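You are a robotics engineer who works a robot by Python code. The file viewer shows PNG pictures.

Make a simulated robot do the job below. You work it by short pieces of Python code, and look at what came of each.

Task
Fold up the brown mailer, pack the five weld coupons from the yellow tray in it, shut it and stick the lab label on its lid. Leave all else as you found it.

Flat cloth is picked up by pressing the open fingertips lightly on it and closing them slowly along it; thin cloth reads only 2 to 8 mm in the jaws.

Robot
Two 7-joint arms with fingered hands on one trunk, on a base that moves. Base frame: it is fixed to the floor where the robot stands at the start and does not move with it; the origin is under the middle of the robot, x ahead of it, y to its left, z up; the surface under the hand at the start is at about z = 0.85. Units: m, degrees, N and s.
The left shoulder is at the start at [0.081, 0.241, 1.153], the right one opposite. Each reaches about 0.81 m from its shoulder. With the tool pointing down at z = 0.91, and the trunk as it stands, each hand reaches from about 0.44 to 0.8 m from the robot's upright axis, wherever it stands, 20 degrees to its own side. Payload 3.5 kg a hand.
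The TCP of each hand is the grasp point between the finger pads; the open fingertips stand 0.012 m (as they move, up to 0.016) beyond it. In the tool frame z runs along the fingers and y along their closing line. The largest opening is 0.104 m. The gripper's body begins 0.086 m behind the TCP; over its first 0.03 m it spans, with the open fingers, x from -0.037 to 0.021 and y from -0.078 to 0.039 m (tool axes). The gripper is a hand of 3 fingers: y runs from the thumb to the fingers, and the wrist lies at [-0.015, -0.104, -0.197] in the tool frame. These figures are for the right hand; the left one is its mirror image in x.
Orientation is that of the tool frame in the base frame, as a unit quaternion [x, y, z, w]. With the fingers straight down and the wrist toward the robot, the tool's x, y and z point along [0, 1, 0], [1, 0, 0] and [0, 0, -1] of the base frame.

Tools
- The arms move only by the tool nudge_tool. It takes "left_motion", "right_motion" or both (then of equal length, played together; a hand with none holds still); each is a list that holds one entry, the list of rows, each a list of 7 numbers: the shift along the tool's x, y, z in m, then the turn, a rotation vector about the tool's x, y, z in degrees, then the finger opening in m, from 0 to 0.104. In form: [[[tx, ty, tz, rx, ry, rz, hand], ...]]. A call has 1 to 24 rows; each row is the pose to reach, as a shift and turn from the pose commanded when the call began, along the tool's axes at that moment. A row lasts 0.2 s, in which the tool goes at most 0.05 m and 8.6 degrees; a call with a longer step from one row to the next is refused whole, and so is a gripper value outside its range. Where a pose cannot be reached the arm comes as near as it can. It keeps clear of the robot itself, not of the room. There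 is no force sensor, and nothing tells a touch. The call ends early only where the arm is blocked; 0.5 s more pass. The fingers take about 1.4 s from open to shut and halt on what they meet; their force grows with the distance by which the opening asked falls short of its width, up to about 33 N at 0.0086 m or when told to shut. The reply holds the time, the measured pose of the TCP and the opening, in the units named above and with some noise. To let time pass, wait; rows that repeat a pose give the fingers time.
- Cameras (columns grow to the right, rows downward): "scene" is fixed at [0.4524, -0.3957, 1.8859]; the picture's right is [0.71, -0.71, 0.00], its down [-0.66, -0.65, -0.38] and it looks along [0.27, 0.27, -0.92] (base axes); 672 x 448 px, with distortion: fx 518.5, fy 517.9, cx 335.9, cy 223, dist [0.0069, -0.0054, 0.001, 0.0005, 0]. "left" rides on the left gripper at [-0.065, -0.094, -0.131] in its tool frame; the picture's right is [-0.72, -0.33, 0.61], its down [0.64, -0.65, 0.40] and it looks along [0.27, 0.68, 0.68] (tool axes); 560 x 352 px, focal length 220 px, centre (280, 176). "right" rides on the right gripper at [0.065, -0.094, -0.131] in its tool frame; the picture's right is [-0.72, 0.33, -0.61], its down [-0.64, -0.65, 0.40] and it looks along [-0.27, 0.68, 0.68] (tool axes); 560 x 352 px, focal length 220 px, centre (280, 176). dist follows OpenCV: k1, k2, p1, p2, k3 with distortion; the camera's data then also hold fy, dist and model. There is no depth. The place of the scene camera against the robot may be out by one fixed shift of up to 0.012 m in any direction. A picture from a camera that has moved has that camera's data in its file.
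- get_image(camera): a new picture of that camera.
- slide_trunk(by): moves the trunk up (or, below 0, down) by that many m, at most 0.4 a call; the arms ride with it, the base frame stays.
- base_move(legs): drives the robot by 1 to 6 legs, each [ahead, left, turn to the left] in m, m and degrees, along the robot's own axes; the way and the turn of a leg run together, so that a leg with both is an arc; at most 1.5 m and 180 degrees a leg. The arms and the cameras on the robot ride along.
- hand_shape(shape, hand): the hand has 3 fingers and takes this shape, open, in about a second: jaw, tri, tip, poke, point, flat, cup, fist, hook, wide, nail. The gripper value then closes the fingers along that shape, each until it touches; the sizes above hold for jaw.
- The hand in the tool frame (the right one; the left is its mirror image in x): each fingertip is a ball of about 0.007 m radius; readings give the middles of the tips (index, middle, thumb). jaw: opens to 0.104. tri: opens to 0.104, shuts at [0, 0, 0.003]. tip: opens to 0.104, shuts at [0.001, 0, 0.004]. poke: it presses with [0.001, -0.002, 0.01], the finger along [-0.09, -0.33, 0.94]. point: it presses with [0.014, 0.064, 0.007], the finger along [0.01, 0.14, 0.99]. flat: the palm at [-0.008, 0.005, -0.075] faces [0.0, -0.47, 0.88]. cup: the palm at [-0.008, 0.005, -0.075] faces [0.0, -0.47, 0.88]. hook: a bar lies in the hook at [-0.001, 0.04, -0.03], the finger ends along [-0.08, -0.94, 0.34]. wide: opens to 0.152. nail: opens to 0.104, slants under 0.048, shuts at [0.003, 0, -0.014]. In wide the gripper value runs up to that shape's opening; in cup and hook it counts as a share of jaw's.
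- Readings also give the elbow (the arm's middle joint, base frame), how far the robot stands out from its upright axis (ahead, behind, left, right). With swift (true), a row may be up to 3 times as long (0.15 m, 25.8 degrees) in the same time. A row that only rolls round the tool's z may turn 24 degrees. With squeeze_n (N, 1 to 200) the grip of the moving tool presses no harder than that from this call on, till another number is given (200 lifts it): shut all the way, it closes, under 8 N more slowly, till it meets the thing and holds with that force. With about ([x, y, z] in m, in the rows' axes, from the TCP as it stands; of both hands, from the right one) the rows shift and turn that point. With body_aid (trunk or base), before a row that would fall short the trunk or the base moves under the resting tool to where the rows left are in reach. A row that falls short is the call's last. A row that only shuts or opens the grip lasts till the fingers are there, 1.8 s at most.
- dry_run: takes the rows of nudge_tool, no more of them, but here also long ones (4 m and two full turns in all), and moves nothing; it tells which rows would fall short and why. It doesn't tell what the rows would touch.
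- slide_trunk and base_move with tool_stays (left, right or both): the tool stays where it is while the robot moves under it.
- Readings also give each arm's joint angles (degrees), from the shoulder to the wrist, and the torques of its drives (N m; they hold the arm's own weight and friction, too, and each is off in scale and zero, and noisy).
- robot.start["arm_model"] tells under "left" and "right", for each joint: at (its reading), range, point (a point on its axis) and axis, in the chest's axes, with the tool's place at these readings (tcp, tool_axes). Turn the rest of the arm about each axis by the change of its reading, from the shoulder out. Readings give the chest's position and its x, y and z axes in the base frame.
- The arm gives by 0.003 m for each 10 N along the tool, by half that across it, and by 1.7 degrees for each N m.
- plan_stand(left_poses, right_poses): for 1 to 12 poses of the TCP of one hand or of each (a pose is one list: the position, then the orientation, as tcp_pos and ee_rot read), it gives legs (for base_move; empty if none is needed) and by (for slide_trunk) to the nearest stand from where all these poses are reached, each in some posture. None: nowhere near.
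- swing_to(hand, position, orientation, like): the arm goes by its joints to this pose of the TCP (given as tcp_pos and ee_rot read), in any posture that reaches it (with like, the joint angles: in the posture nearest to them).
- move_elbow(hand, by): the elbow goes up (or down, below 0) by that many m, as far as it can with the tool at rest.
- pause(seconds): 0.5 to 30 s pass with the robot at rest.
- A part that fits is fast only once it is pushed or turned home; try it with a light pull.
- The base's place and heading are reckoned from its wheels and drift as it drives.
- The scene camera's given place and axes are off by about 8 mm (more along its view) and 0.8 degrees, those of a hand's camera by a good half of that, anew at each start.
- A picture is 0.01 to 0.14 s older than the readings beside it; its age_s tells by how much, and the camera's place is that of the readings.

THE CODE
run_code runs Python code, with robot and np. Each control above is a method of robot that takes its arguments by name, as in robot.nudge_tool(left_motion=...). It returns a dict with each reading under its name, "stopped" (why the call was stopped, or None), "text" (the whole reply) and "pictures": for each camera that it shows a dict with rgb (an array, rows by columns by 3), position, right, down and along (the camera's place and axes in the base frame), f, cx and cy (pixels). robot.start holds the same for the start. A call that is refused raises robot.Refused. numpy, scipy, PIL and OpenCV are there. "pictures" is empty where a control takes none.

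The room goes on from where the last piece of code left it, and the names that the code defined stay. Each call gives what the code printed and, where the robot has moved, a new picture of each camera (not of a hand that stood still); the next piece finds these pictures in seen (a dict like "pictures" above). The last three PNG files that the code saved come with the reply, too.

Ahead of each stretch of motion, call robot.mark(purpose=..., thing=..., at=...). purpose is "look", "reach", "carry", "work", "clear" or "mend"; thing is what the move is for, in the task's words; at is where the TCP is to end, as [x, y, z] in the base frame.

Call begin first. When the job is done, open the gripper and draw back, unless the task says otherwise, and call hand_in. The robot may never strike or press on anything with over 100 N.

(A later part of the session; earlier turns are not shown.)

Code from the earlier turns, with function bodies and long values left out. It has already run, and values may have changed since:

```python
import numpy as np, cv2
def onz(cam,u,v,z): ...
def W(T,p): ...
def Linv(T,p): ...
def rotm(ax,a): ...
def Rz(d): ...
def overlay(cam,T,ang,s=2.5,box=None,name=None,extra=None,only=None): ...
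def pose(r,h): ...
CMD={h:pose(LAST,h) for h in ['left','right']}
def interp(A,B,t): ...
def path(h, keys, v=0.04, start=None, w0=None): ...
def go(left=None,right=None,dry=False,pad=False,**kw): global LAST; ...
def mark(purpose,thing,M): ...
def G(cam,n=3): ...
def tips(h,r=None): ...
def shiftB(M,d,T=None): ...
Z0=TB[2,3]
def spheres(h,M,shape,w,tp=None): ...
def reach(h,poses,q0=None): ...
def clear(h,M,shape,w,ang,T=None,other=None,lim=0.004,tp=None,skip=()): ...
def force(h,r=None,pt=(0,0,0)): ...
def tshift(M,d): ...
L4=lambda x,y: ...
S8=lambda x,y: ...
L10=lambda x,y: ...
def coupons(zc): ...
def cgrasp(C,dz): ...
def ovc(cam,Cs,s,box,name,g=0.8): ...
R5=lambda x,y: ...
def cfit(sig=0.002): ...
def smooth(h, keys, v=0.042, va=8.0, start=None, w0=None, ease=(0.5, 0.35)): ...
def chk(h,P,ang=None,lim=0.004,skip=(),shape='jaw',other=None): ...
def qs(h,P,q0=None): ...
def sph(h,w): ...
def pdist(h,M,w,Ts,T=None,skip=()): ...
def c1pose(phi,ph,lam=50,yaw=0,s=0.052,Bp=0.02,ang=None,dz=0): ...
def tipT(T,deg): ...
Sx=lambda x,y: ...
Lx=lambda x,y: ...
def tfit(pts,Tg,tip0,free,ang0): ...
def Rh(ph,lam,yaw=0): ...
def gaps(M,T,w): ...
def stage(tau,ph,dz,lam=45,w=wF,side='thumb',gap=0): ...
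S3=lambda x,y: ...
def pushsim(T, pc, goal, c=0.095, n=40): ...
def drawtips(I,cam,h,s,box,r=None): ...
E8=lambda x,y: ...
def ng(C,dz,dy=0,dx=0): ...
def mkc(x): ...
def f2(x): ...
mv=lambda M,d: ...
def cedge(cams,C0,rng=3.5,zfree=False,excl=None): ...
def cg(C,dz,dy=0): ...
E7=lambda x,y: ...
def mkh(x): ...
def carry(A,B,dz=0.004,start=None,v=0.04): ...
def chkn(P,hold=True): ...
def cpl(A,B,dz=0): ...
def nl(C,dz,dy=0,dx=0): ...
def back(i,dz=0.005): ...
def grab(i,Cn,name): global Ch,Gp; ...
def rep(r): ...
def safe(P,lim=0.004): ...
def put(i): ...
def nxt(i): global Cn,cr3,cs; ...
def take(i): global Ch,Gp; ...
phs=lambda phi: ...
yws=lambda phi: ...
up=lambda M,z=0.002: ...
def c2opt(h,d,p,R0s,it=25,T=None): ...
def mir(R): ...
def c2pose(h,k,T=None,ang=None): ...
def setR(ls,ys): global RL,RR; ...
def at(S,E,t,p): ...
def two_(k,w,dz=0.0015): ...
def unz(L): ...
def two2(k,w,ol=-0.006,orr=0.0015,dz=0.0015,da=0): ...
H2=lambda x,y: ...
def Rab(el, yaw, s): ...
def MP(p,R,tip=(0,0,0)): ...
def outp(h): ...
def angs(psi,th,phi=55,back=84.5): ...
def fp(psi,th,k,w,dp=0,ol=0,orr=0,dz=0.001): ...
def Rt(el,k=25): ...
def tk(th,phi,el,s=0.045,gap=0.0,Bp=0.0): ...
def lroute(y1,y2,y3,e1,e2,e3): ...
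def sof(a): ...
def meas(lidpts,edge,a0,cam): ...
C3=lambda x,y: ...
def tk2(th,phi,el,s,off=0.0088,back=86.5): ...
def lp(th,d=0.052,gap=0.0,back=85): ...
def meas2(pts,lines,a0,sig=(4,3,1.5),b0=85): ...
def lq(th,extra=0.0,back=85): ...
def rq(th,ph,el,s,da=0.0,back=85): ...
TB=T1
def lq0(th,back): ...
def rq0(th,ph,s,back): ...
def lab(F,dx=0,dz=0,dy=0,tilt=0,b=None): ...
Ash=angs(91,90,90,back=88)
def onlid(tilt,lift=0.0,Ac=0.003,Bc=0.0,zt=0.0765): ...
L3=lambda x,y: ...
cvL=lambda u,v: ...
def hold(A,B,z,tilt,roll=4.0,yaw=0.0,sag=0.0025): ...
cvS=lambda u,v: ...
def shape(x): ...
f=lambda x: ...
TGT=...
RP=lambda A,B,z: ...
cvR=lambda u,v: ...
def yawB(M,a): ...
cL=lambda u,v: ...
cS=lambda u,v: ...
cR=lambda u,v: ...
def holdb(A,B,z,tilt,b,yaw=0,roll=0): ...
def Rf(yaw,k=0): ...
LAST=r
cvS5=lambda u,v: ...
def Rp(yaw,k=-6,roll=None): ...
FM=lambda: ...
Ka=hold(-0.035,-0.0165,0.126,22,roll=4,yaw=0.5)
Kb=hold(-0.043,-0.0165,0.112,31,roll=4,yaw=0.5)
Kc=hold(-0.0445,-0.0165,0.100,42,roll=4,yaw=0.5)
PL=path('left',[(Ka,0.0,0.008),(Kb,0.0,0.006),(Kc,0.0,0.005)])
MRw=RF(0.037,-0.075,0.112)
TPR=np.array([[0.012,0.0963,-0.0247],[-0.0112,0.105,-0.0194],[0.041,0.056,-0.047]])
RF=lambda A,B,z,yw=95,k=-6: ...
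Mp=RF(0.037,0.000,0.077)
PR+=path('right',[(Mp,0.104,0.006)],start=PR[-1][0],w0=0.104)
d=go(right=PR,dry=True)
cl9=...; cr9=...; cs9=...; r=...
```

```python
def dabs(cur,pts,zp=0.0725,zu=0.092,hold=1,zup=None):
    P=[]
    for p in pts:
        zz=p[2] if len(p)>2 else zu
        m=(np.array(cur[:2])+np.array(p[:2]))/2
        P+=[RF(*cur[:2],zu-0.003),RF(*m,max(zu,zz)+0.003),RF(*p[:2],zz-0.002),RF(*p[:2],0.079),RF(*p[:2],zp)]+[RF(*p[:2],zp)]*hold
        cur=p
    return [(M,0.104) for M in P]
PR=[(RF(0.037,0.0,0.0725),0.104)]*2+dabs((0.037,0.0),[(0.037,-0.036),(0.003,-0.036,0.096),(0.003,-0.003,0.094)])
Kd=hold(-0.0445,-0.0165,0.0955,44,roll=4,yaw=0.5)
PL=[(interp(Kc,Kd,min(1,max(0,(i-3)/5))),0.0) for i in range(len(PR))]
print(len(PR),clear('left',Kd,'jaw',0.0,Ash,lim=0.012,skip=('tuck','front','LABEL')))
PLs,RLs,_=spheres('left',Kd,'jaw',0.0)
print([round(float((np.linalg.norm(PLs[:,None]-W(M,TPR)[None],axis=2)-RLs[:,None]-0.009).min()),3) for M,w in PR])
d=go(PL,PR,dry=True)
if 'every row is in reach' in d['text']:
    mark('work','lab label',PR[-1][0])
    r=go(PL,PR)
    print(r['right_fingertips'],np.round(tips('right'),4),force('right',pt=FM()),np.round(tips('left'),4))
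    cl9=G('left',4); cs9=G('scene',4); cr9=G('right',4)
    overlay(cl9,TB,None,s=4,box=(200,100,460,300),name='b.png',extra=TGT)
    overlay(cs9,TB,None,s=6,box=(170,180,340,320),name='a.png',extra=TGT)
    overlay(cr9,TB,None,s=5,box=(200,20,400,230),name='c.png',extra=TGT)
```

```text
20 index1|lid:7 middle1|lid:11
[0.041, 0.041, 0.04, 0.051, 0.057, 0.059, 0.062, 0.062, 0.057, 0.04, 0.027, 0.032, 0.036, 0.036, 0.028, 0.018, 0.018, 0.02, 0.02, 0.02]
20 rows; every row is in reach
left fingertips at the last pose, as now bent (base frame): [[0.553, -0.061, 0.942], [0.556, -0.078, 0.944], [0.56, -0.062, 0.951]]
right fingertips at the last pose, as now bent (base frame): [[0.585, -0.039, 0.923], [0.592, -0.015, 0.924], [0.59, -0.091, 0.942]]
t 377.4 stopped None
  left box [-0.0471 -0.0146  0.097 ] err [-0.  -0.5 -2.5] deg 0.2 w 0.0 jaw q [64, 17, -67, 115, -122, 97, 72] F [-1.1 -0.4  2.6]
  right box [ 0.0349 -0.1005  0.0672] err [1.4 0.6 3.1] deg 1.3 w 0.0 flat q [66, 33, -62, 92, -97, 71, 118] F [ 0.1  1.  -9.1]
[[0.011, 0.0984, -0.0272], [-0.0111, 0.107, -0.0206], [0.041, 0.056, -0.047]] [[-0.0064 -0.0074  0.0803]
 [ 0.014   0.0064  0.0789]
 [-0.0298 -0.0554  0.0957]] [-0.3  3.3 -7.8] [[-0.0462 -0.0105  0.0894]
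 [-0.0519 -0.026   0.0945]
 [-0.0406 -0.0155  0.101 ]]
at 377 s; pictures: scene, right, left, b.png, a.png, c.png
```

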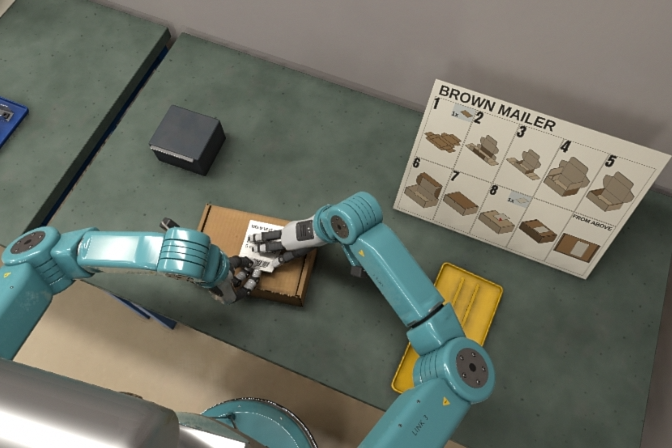

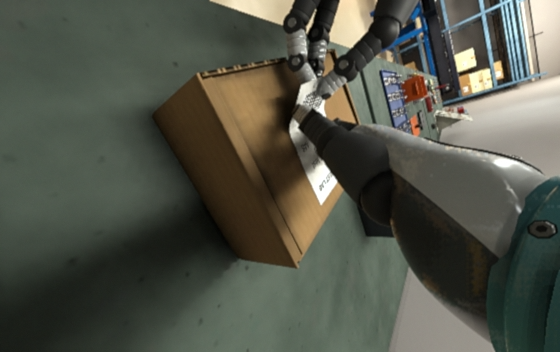

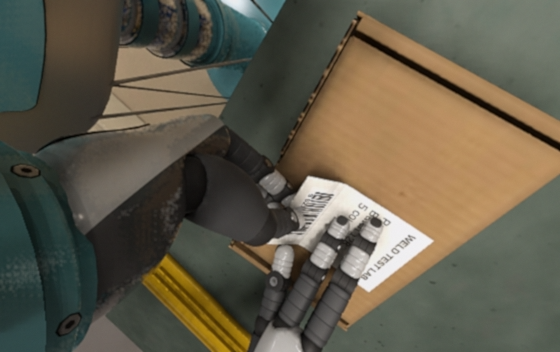

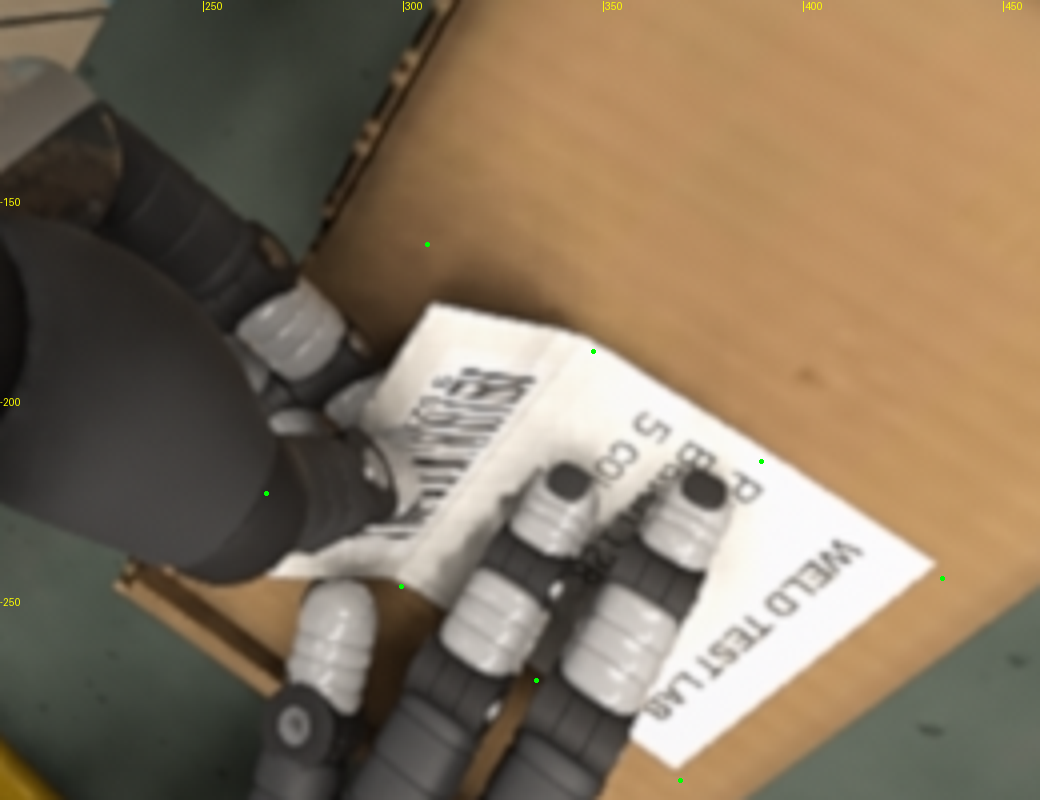

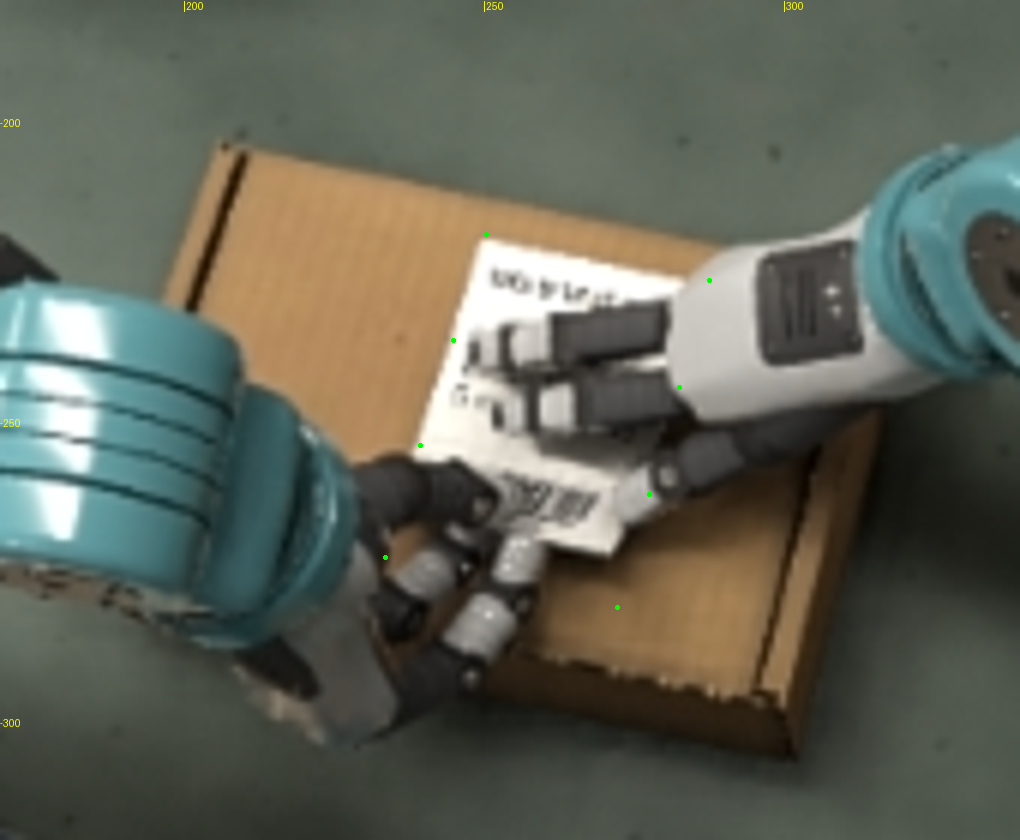

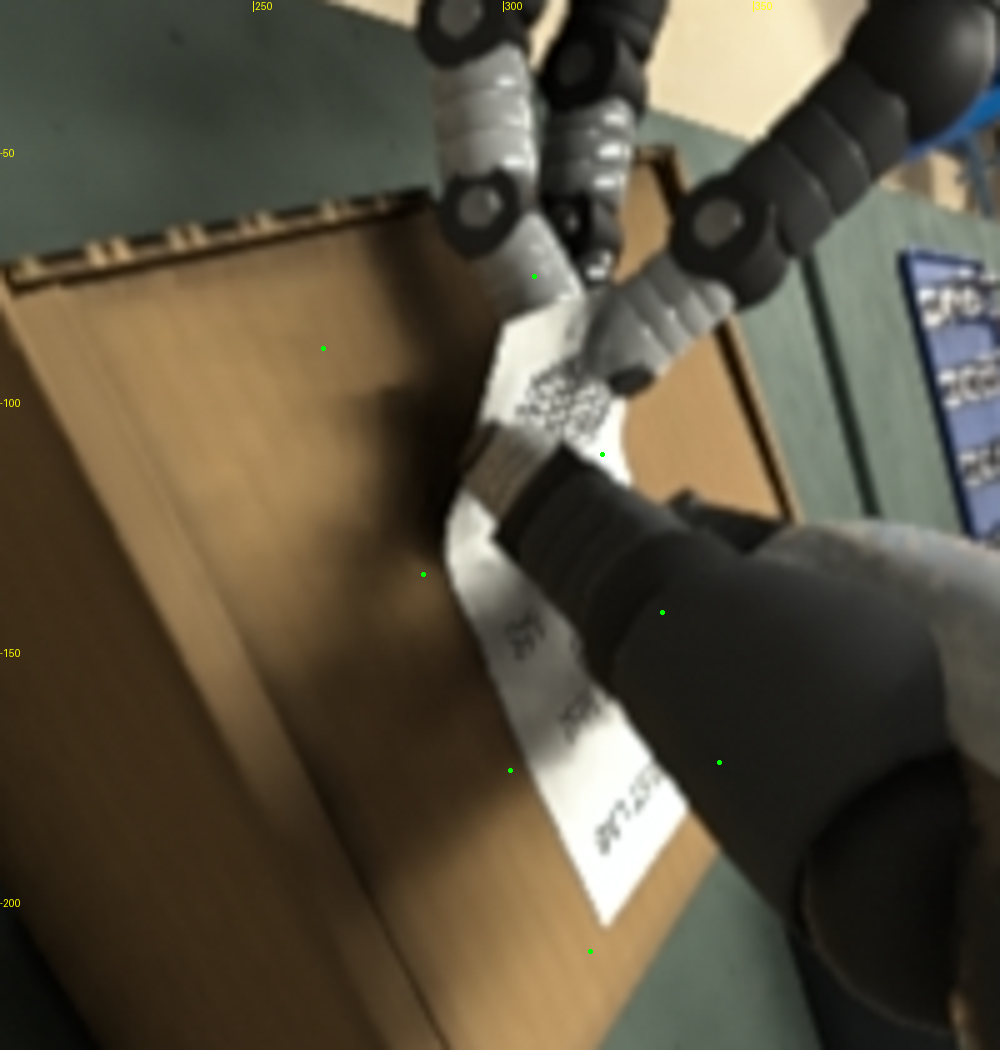

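```python
M0=CMD['left'].copy()
PL=[(tshift(M0,(0,-s,0)),w) for s,w in [(0.0045,0.010),(0.0095,0.021),(0.0145,0.032),(0.0145,0.032)]]
M1=PL[-1][0]; M2=shiftB(M1,(-0.0145,0.005,0.0))
PL+=path('left',[(M2,0.032,0.0055)],start=M1,w0=0.032)
Mr=pose(LAST,'right'); seg=lambda a,b:np.linspace(a,b,15)
Rpts=W(Mr,np.vstack([seg([0.0075,0.03,-0.079],[0.011,0.0984,-0.0272]),seg([0.003,-0.021,-0.093],[0.041,0.056,-0.047])]))
for M,w in PL:
    P_,R_,N_=spheres('left',M,'jaw',w); print(round(float((np.linalg.norm(P_[:,None]-Rpts[None],axis=2)-R_[:,None]-0.011).min()),3),clear('left',M,'jaw',w,Ash,lim=0.01,skip=('tuck','front','LABEL')),np.round(Linv(TB,W(M,[-0.006,0.007+w/2,0.004])),3))
d=go(PL,dry=True)
if 'every row is in reach' in d['text']:
    mark('clear','lab label',M2)
    r=go(PL)
    print(np.round(tips('left'),4))
    cl9=G('left',4); cs9=G('scene',4); cr9=G('right',4)
    overlay(cl9,TB,None,s=4,box=(200,100,460,300),name='b.png',extra=TGT)
    overlay(cs9,TB,None,s=6,box=(170,180,340,320),name='a.png',extra=TGT)
    overlay(cr9,TB,None,s=5,box=(200,20,400,230),name='c.png',extra=TGT)
```

```text
0.014 index1|lid:7 [-0.048 -0.01   0.09 ]
0.012 index1|lid:7 [-0.048 -0.01   0.09 ]
0.012 index1|lid:6 [-0.049 -0.01   0.089]
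0.012 index1|lid:6 [-0.049 -0.01   0.089]
0.016 index1|lid:6 [-0.054 -0.008  0.089]
0.02 index1|lid:6 [-0.058 -0.006  0.089]
0.023 index1|lid:6 [-0.063 -0.005  0.089]
7 rows; every row is in reach
left fingertips at the last pose, as now bent (base frame): [[0.546, -0.06, 0.951], [0.55, -0.076, 0.956], [0.553, -0.061, 0.963]]
t 380.0 stopped None
  left box [-0.0519 -0.0095  0.1084] err [-0.4 -0.1 -1.5] deg 0.3 w 0.0348 jaw q [64, 17, -66, 117, -121, 98, 73] F [0.3 0.1 0.5]
  right box [ 0.0324 -0.0995  0.0677] err [-1.   1.6  3.6] deg 1.6 w 0.0 flat q [66, 32, -62, 92, -97, 71, 118] F [  3.4  -1.2 -10.2]
[[-0.063  -0.005   0.0877]
 [-0.0676 -0.0213  0.0917]
 [-0.033  -0.0113  0.124 ]]
at 380 s; pictures: scene, left, b.png, a.png, c.png
```

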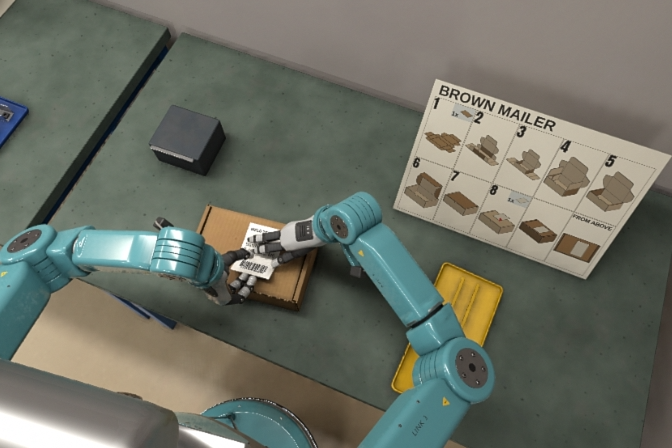

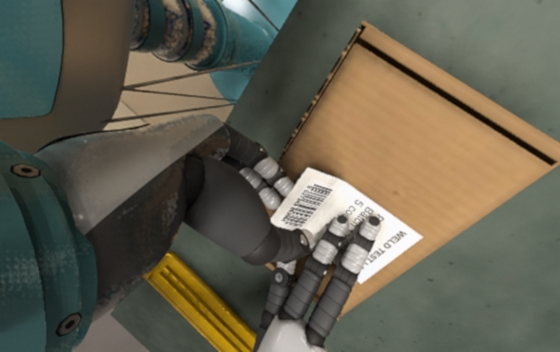

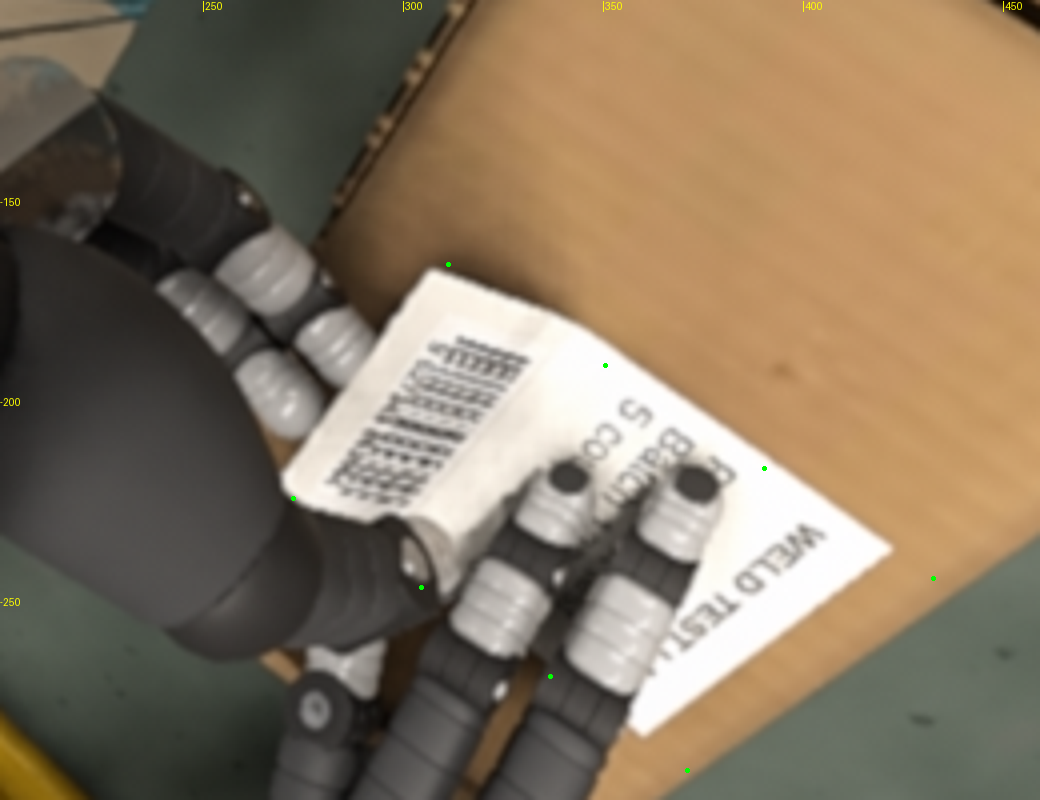

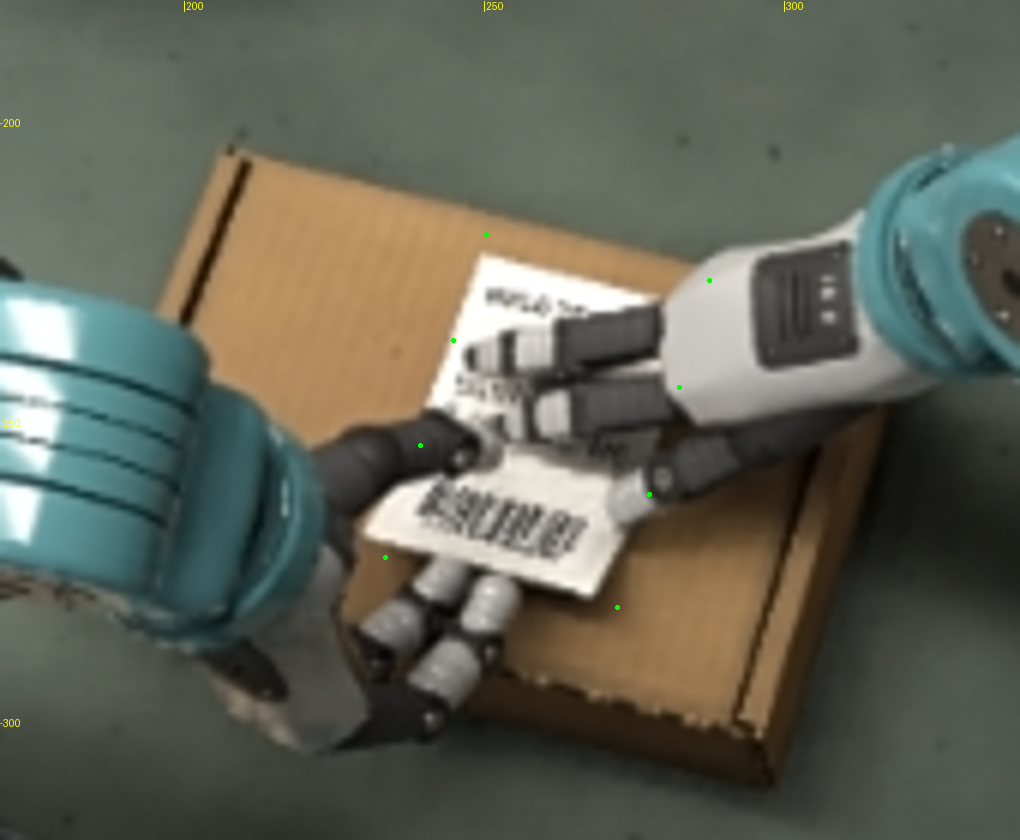

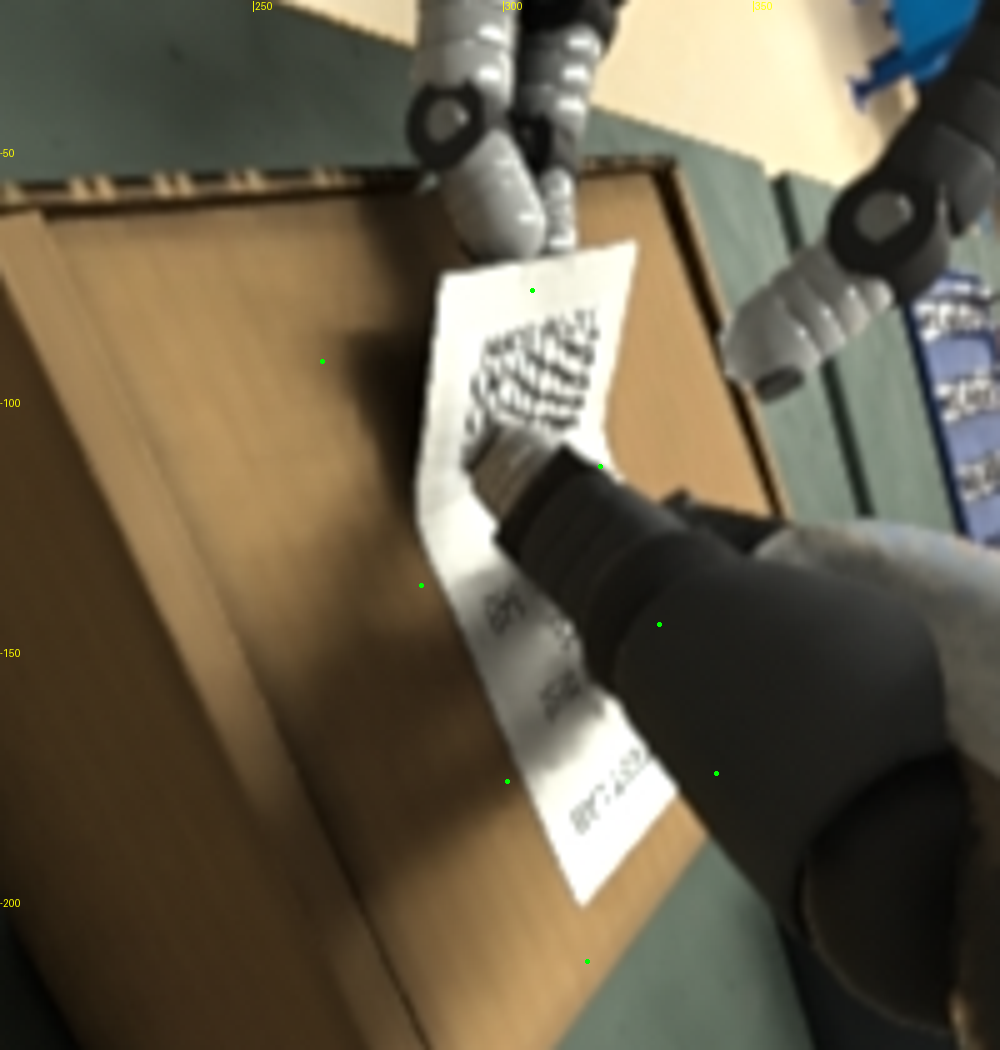

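```python
M0=CMD['left'].copy(); M2=shiftB(M0,(-0.024,0.008,0.002))
PL=path('left',[(M2,0.032,0.0065)])
chk('left',PL,Ash,lim=0.01,skip=('tuck','LABEL'))
d=go(PL,dry=True)
if 'every row is in reach' in d['text']:
    mark('clear','lab label',M2)
    r=go(PL)
    print(np.round(tips('left'),4))
    cl9=G('left',4); cs9=G('scene',4); cr9=G('right',4)
    overlay(cl9,TB,None,s=4,box=(200,100,460,300),name='b.png',extra=TGT)
    overlay(cs9,TB,None,s=6,box=(170,180,340,320),name='a.png',extra=TGT)
    overlay(cr9,TB,None,s=5,box=(200,20,400,230),name='c.png',extra=TGT)
```

```text
0 [-0.058 -0.007  0.11 ] 0.032 26 index1|lid:7 index1|front:9
1 [-0.064 -0.005  0.111] 0.032 24 index1|lid:9
2 [-0.07  -0.003  0.111] 0.032 23 
3 [-0.076 -0.001  0.112] 0.032 21 
4 rows; every row is in reach
left fingertips at the last pose, as now bent (base frame): [[0.511, -0.073, 0.941], [0.516, -0.089, 0.944], [0.539, -0.062, 0.976]]
t 381.3 stopped None
  left box [-0.0742  0.0003  0.1086] err [ 1.3  1.7 -3.3] deg 0.2 w 0.0348 jaw q [63, 19, -66, 122, -121, 100, 76] F [-0.4  0.7  1.7]
  right box [ 0.0328 -0.0999  0.0676] err [-0.7  1.2  3.5] deg 1.5 w 0.0 flat q [66, 32, -62, 92, -97, 71, 118] F [ 2.5 -0.7 -9.8]
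[[-0.0853  0.0049  0.0879]
 [-0.0899 -0.0114  0.0919]
 [-0.0553 -0.0015  0.1242]]
at 381 s; pictures: scene, left, b.png, a.png, c.png
```

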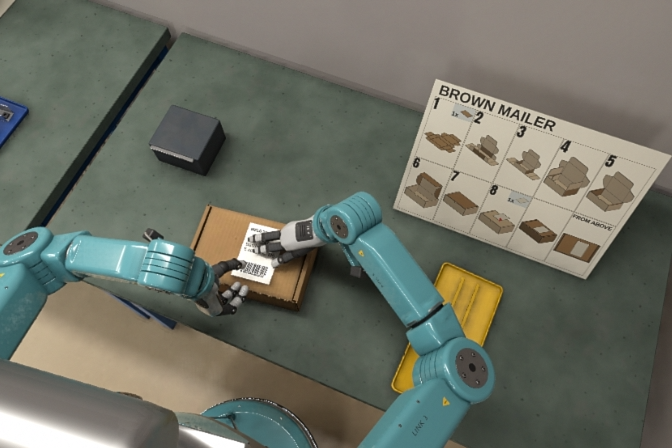

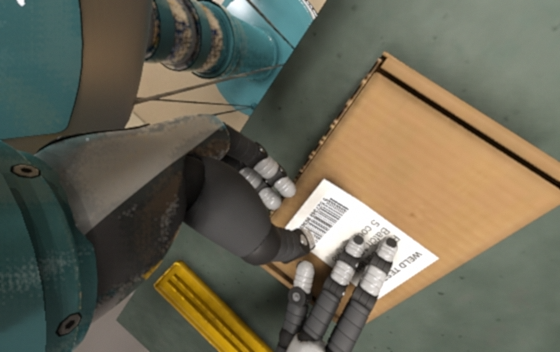

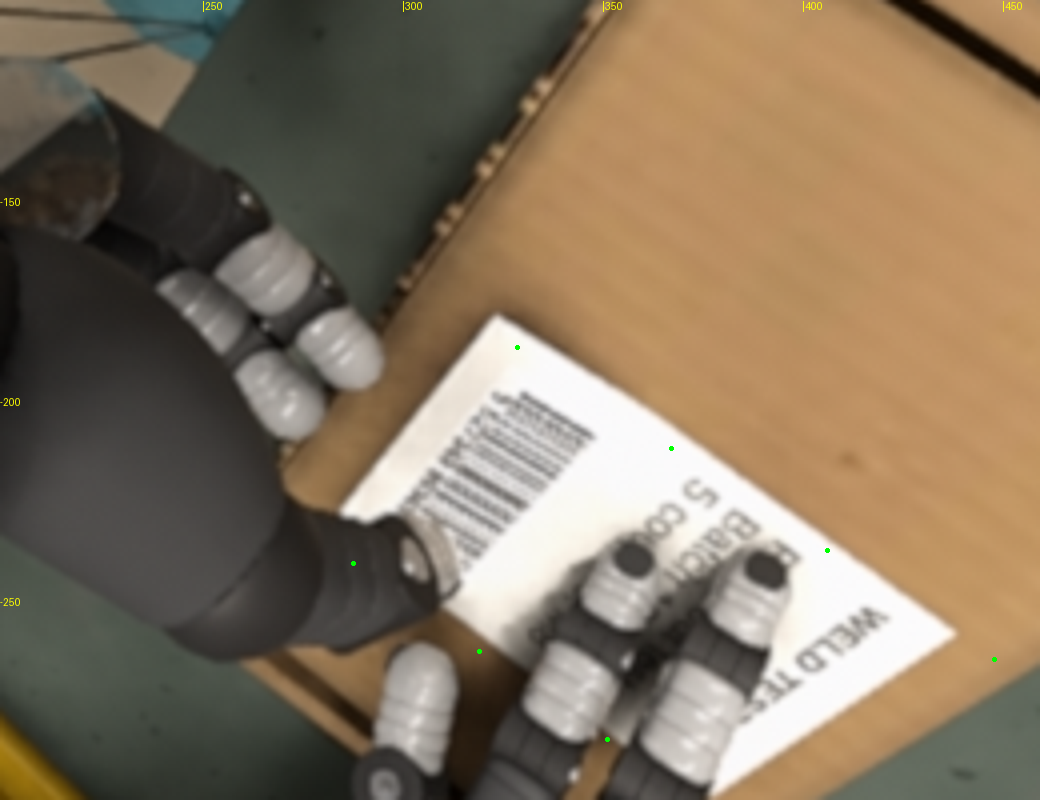

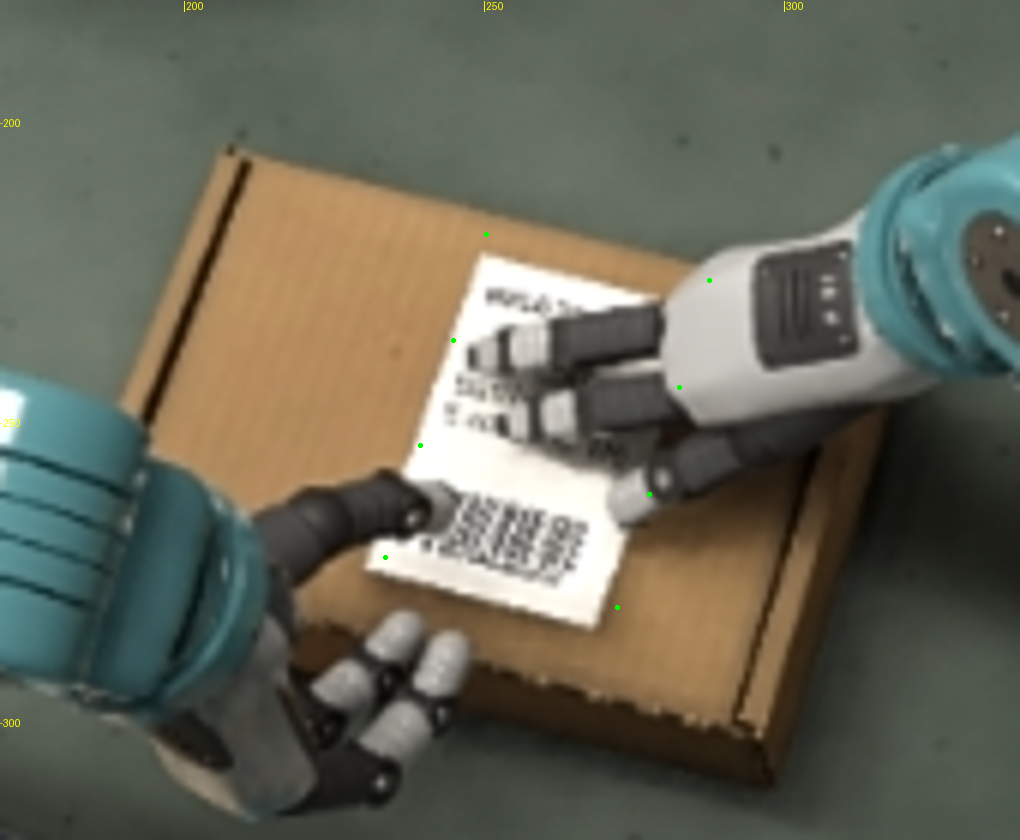

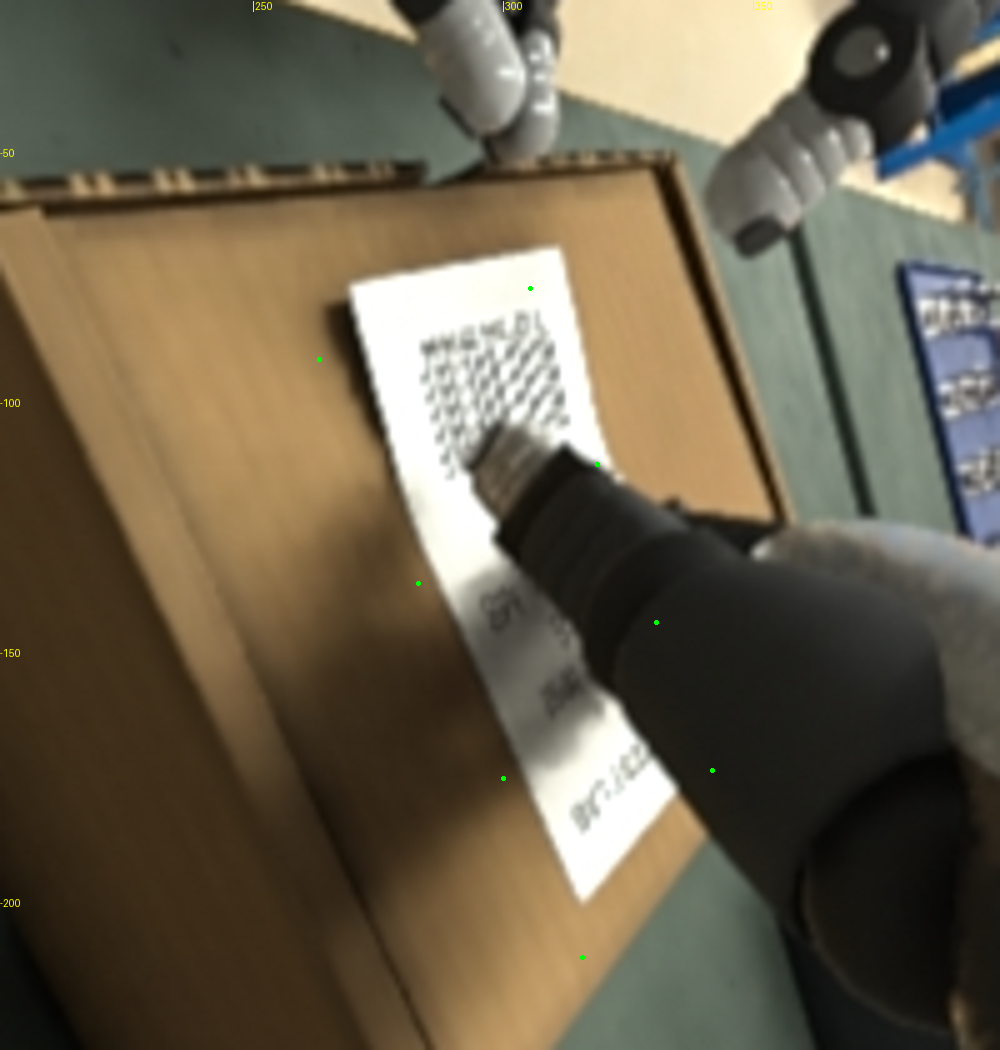

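```python
cvS6=lambda u,v:(170+(u+0.5)/6-0.5,180+(v+0.5)/6-0.5)
old=np.array([Linv(TB,onz(cs9,*cvS6(*p),Z0+0.0745))[:2] for p in [(226,145),(756,735)]]); print(old)
ref=np.array([[0.0743,0.1173],[-0.075,-0.1165]])
a=np.arctan2(*(old[1]-old[0])[::-1])-np.arctan2(*(ref[1]-ref[0])[::-1]); c=old.mean(0)-Rz(np.degrees(a))[:2,:2]@ref.mean(0)
print(np.degrees(a),c)
TBold=TB.copy(); D=np.eye(4); D[:3,:3]=Rz(np.degrees(a)); D[:2,3]=c; TB=TB@D
for n,p in [('farL',(481,253)),('nearL',(365,569)),('nearR',(596,629))]:
    print(n,np.round(Linv(TB,onz(cs9,*cvS6(*p),Z0+(0.075 if n=='farL' else 0.079))),4))
overlay(cs9,TB,Ash,s=6,box=(170,180,340,320),name='a.png',only=['lid','front','back'])
cur=Linv(TB,W(CMD['right'],FM())); print(cur)
PR=dabs(tuple(cur[:2]),[(-0.040,-0.036,0.096),(-0.040,0.002,0.094)])
PR[0]=(up(CMD['right'],0.017),0.104)
M0=CMD['left']
Ma=yawB(shiftB(M0,(-0.005,0.06,0.022)),-12); Mb=yawB(shiftB(M0,(0.0,0.19,0.06)),-48)
PL=smooth('left',[(Ma,0.045),(Mb,0.09)],v=0.035,va=7.5)
print(len(PL),len(PR))
n=max(len(PL),len(PR)); PLp=PL+[PL[-1]]*(n-len(PL))
rl=reach('left',[p[0] for p in PLp]); rr=reach('right',[p[0] for p in PR])
cap=np.vstack([seg([0.0075,0.03,-0.079],TPR[0]),seg([-0.0145,0.03,-0.079],TPR[1]),seg([0.003,-0.021,-0.093],TPR[2])])
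for (A_,wa),(B_,wb),m1,m2 in zip(PLp,PR,rl,rr):
    P_,R_,N_=spheres('left',A_,'jaw',wa)
    print(m1,m2,round(float((np.linalg.norm(P_[:,None]-W(B_,cap)[None],axis=2)-R_[:,None]-0.011).min()),3),clear('left',A_,'jaw',wa,Ash,lim=0.01,skip=('tuck','LABEL')),np.round(Linv(TB,W(B_,FM())),3))
d=go(PL,PR,dry=True,pad=True)
```

```text
[[ 0.06857733  0.11573787]
 [-0.09079298 -0.10970639]]
-2.6956407887017075 [-0.01077702  0.00259972]
farL [0.0586 0.0204 0.075 ]
nearL [-0.0566  0.0194  0.079 ]
nearR [-0.0561 -0.0578  0.079 ]
[ 0.01402513 -0.00494558  0.0725    ]
8 12
19 44 0.052  [ 0.014 -0.005  0.09 ]
16 40 0.064  [-0.013 -0.02   0.099]
15 32 0.096  [-0.04  -0.036  0.094]
15 33 0.13  [-0.04  -0.036  0.079]
16 34 0.159  [-0.04  -0.036  0.073]
19 34 0.182  [-0.04  -0.036  0.073]
21 33 0.189  [-0.04  -0.036  0.089]
23 33 0.18  [-0.04  -0.017  0.097]
23 34 0.167  [-0.04   0.002  0.092]
23 35 0.176  [-0.04   0.002  0.079]
23 35 0.18  [-0.04   0.002  0.073]
23 35 0.18  [-0.04   0.002  0.073]
12 rows; every row is in reach
left fingertips at the last pose, as now bent (base frame): [[0.416, 0.1, 1.001], [0.407, 0.086, 1.005], [0.444, 0.086, 1.036]]
right fingertips at the last pose, as now bent (base frame): [[0.534, -0.061, 0.922], [0.544, -0.038, 0.922], [0.537, -0.111, 0.942]]
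at 381 s; pictures: scene, a.png
```

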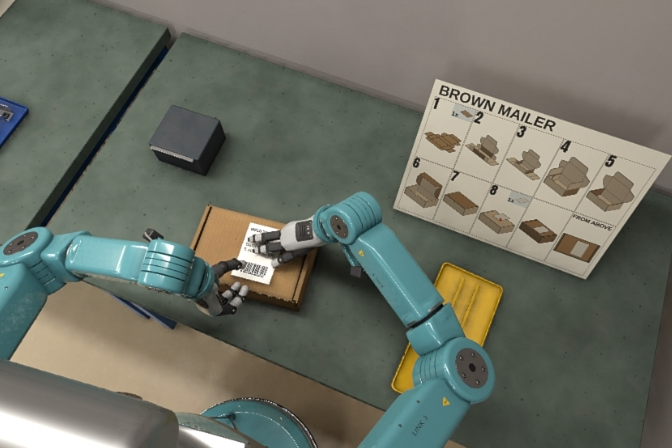

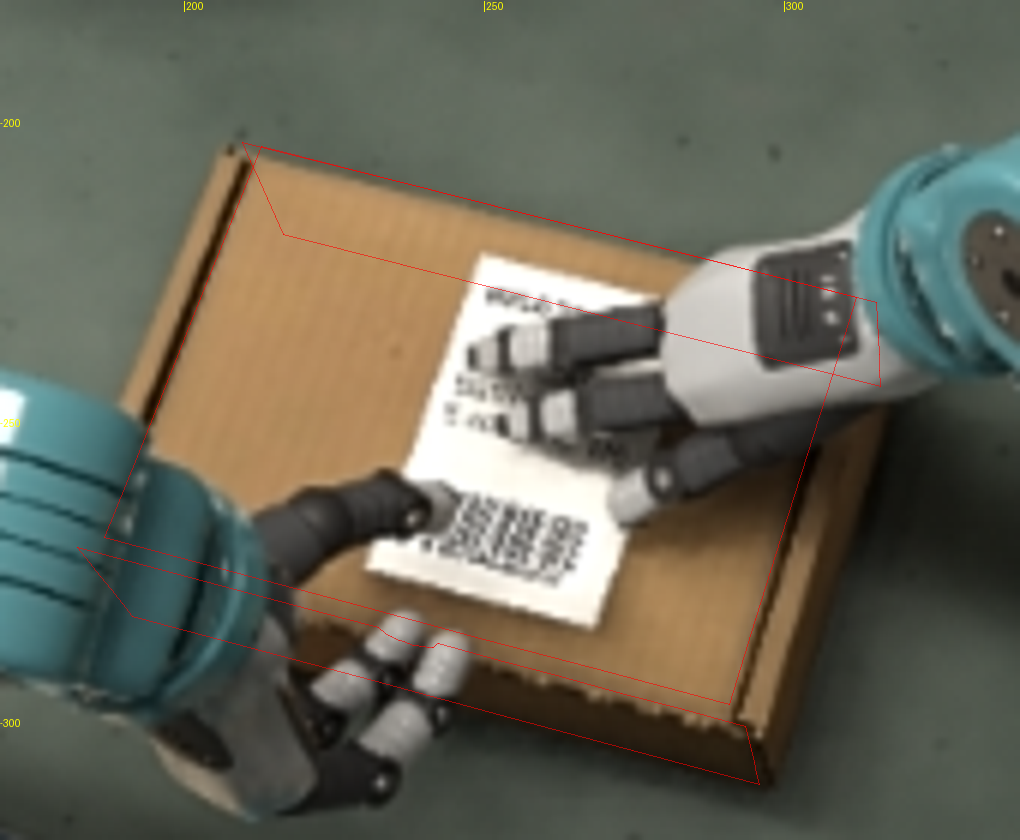

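```python
PR=dabs(tuple(cur[:2]),[(-0.038,-0.037,0.096),(-0.038,0.001,0.094)])
PR[0]=(up(CMD['right'],0.017),0.104)
mark('work','lab label',PR[-1][0])
r=go(PL,PR,pad=True)
print(np.round(tips('right'),4),force('right',pt=FM()))
cl9=G('left',4); cs9=G('scene',4); cr9=G('right',4)
TGT=W(TB,np.array([[x+0.001,y-0.019,0.074] for x in (-0.058,-0.019,0.019,0.058) for y in (0.0385,-0.0385)]))
overlay(cl9,TB,None,s=5,box=(260,100,460,280),name='b.png')
overlay(cs9,TB,None,s=6,box=(170,180,340,320),name='a.png',extra=TGT)
overlay(cr9,TB,None,s=5,box=(230,60,430,280),name='c.png')
```

```text
t 384.2 stopped None
  left box [-0.065   0.183   0.1702] err [-0.6  0.1 -1.7] deg 0.3 w 0.0879 jaw q [64, 56, -47, 121, -83, 102, 0] F [-0.3 -0.3  0.4]
  right box [-0.0058 -0.096   0.0661] err [1.8 1.1 2. ] deg 1.2 w 0.096 flat q [62, 38, -63, 108, -103, 69, 132] F [ 1.   1.7 -8.9]
[[-0.0459 -0.0044  0.0769]
 [-0.0272  0.0122  0.0772]
 [-0.0693 -0.05    0.0955]] [ 0.1  4.1 -7.3]
at 384 s; pictures: scene, right, left, b.png, a.png, c.png
```

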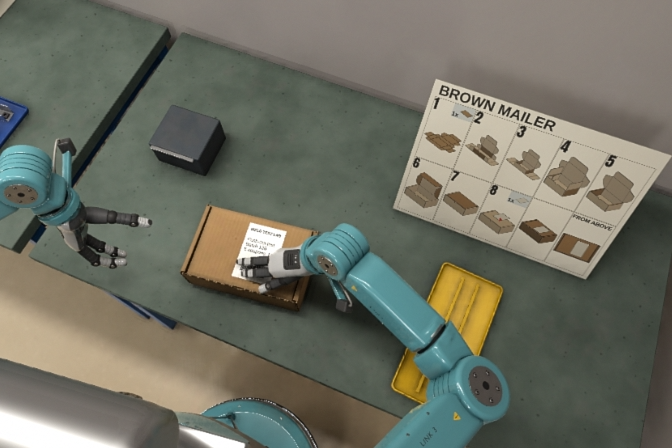

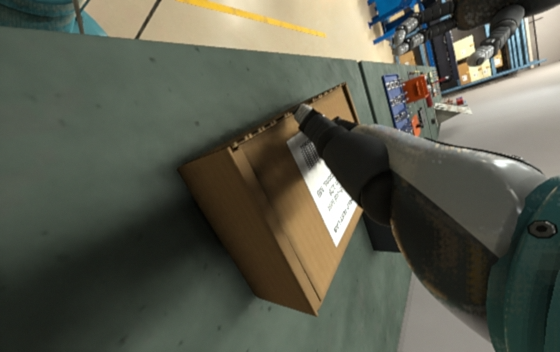

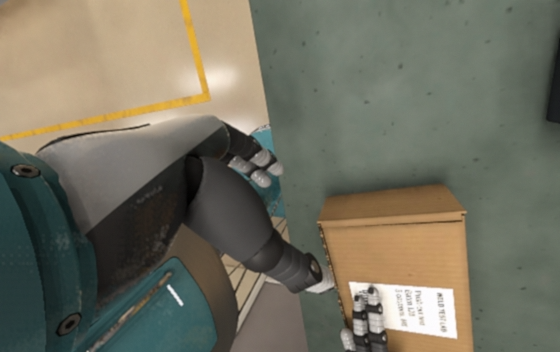

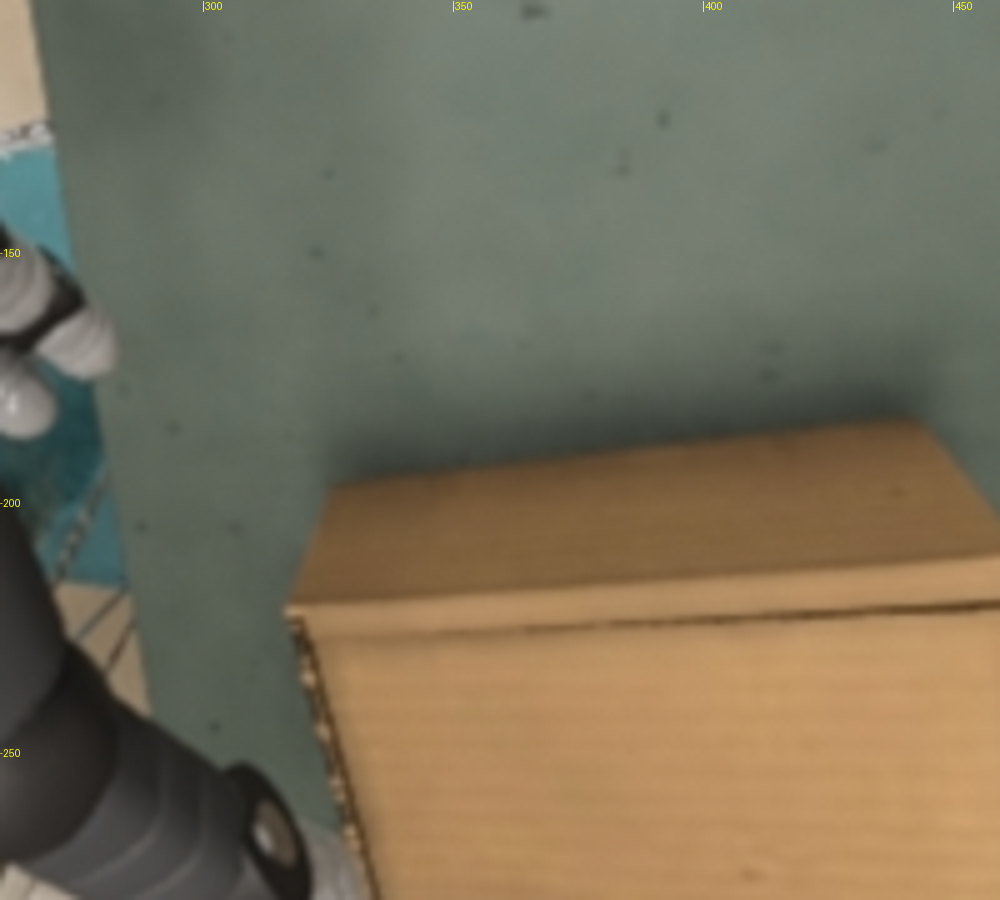

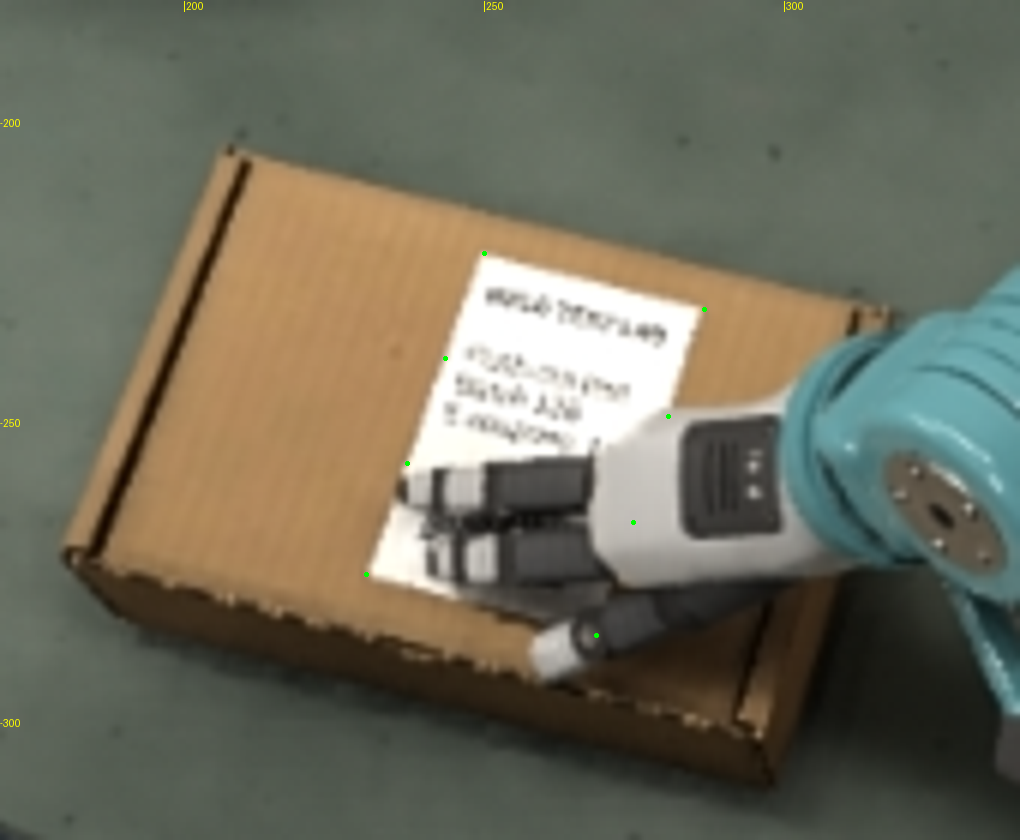

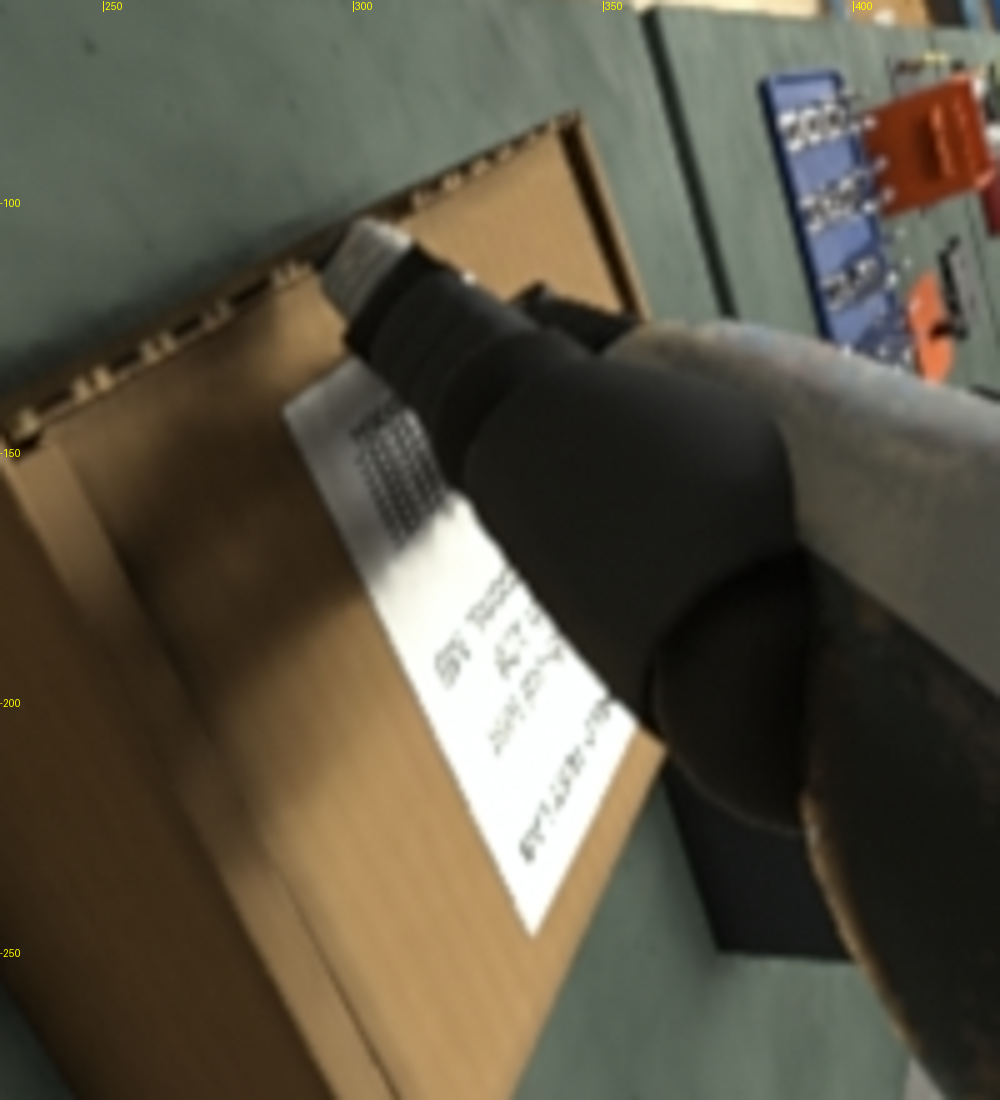

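```python
Mo=RF(-0.036,-0.085,0.118)
PR=smooth('right',[(RF(-0.038,0.0,0.105),0.104),(Mo,0.104)],v=0.03)
print(reach('right',[p[0] for p in PR]))
mark('clear','lab label',Mo)
r=go(right=PR)
cl9=G('left',8); cs9=G('scene',8); cr9=G('right',8)
overlay(cl9,TB,None,s=6,box=(305,195,480,352),name='b.png')
overlay(cs9,TB,None,s=6,box=(170,180,340,320),name='a.png')
overlay(cr9,TB,None,s=5.5,box=(220,40,400,230),name='c.png')
```

```text
[34, 33, 32, 32, 32]
t 385.7 stopped None
  left box [-0.0648  0.1834  0.1701] err [-0.4  0.4 -1.8] deg 0.3 w 0.0879 jaw q [64, 56, -47, 121, -83, 102, 0] F [-0.1 -0.1  0.5]
  right box [-0.0055 -0.1826  0.1082] err [ 0.   0.4 -1.4] deg 0.1 w 0.0002 flat q [64, 51, -57, 112, -92, 73, 123] F [ 0.2  0.9 -1.8]
at 386 s; pictures: scene, right, b.png, a.png, c.png
```

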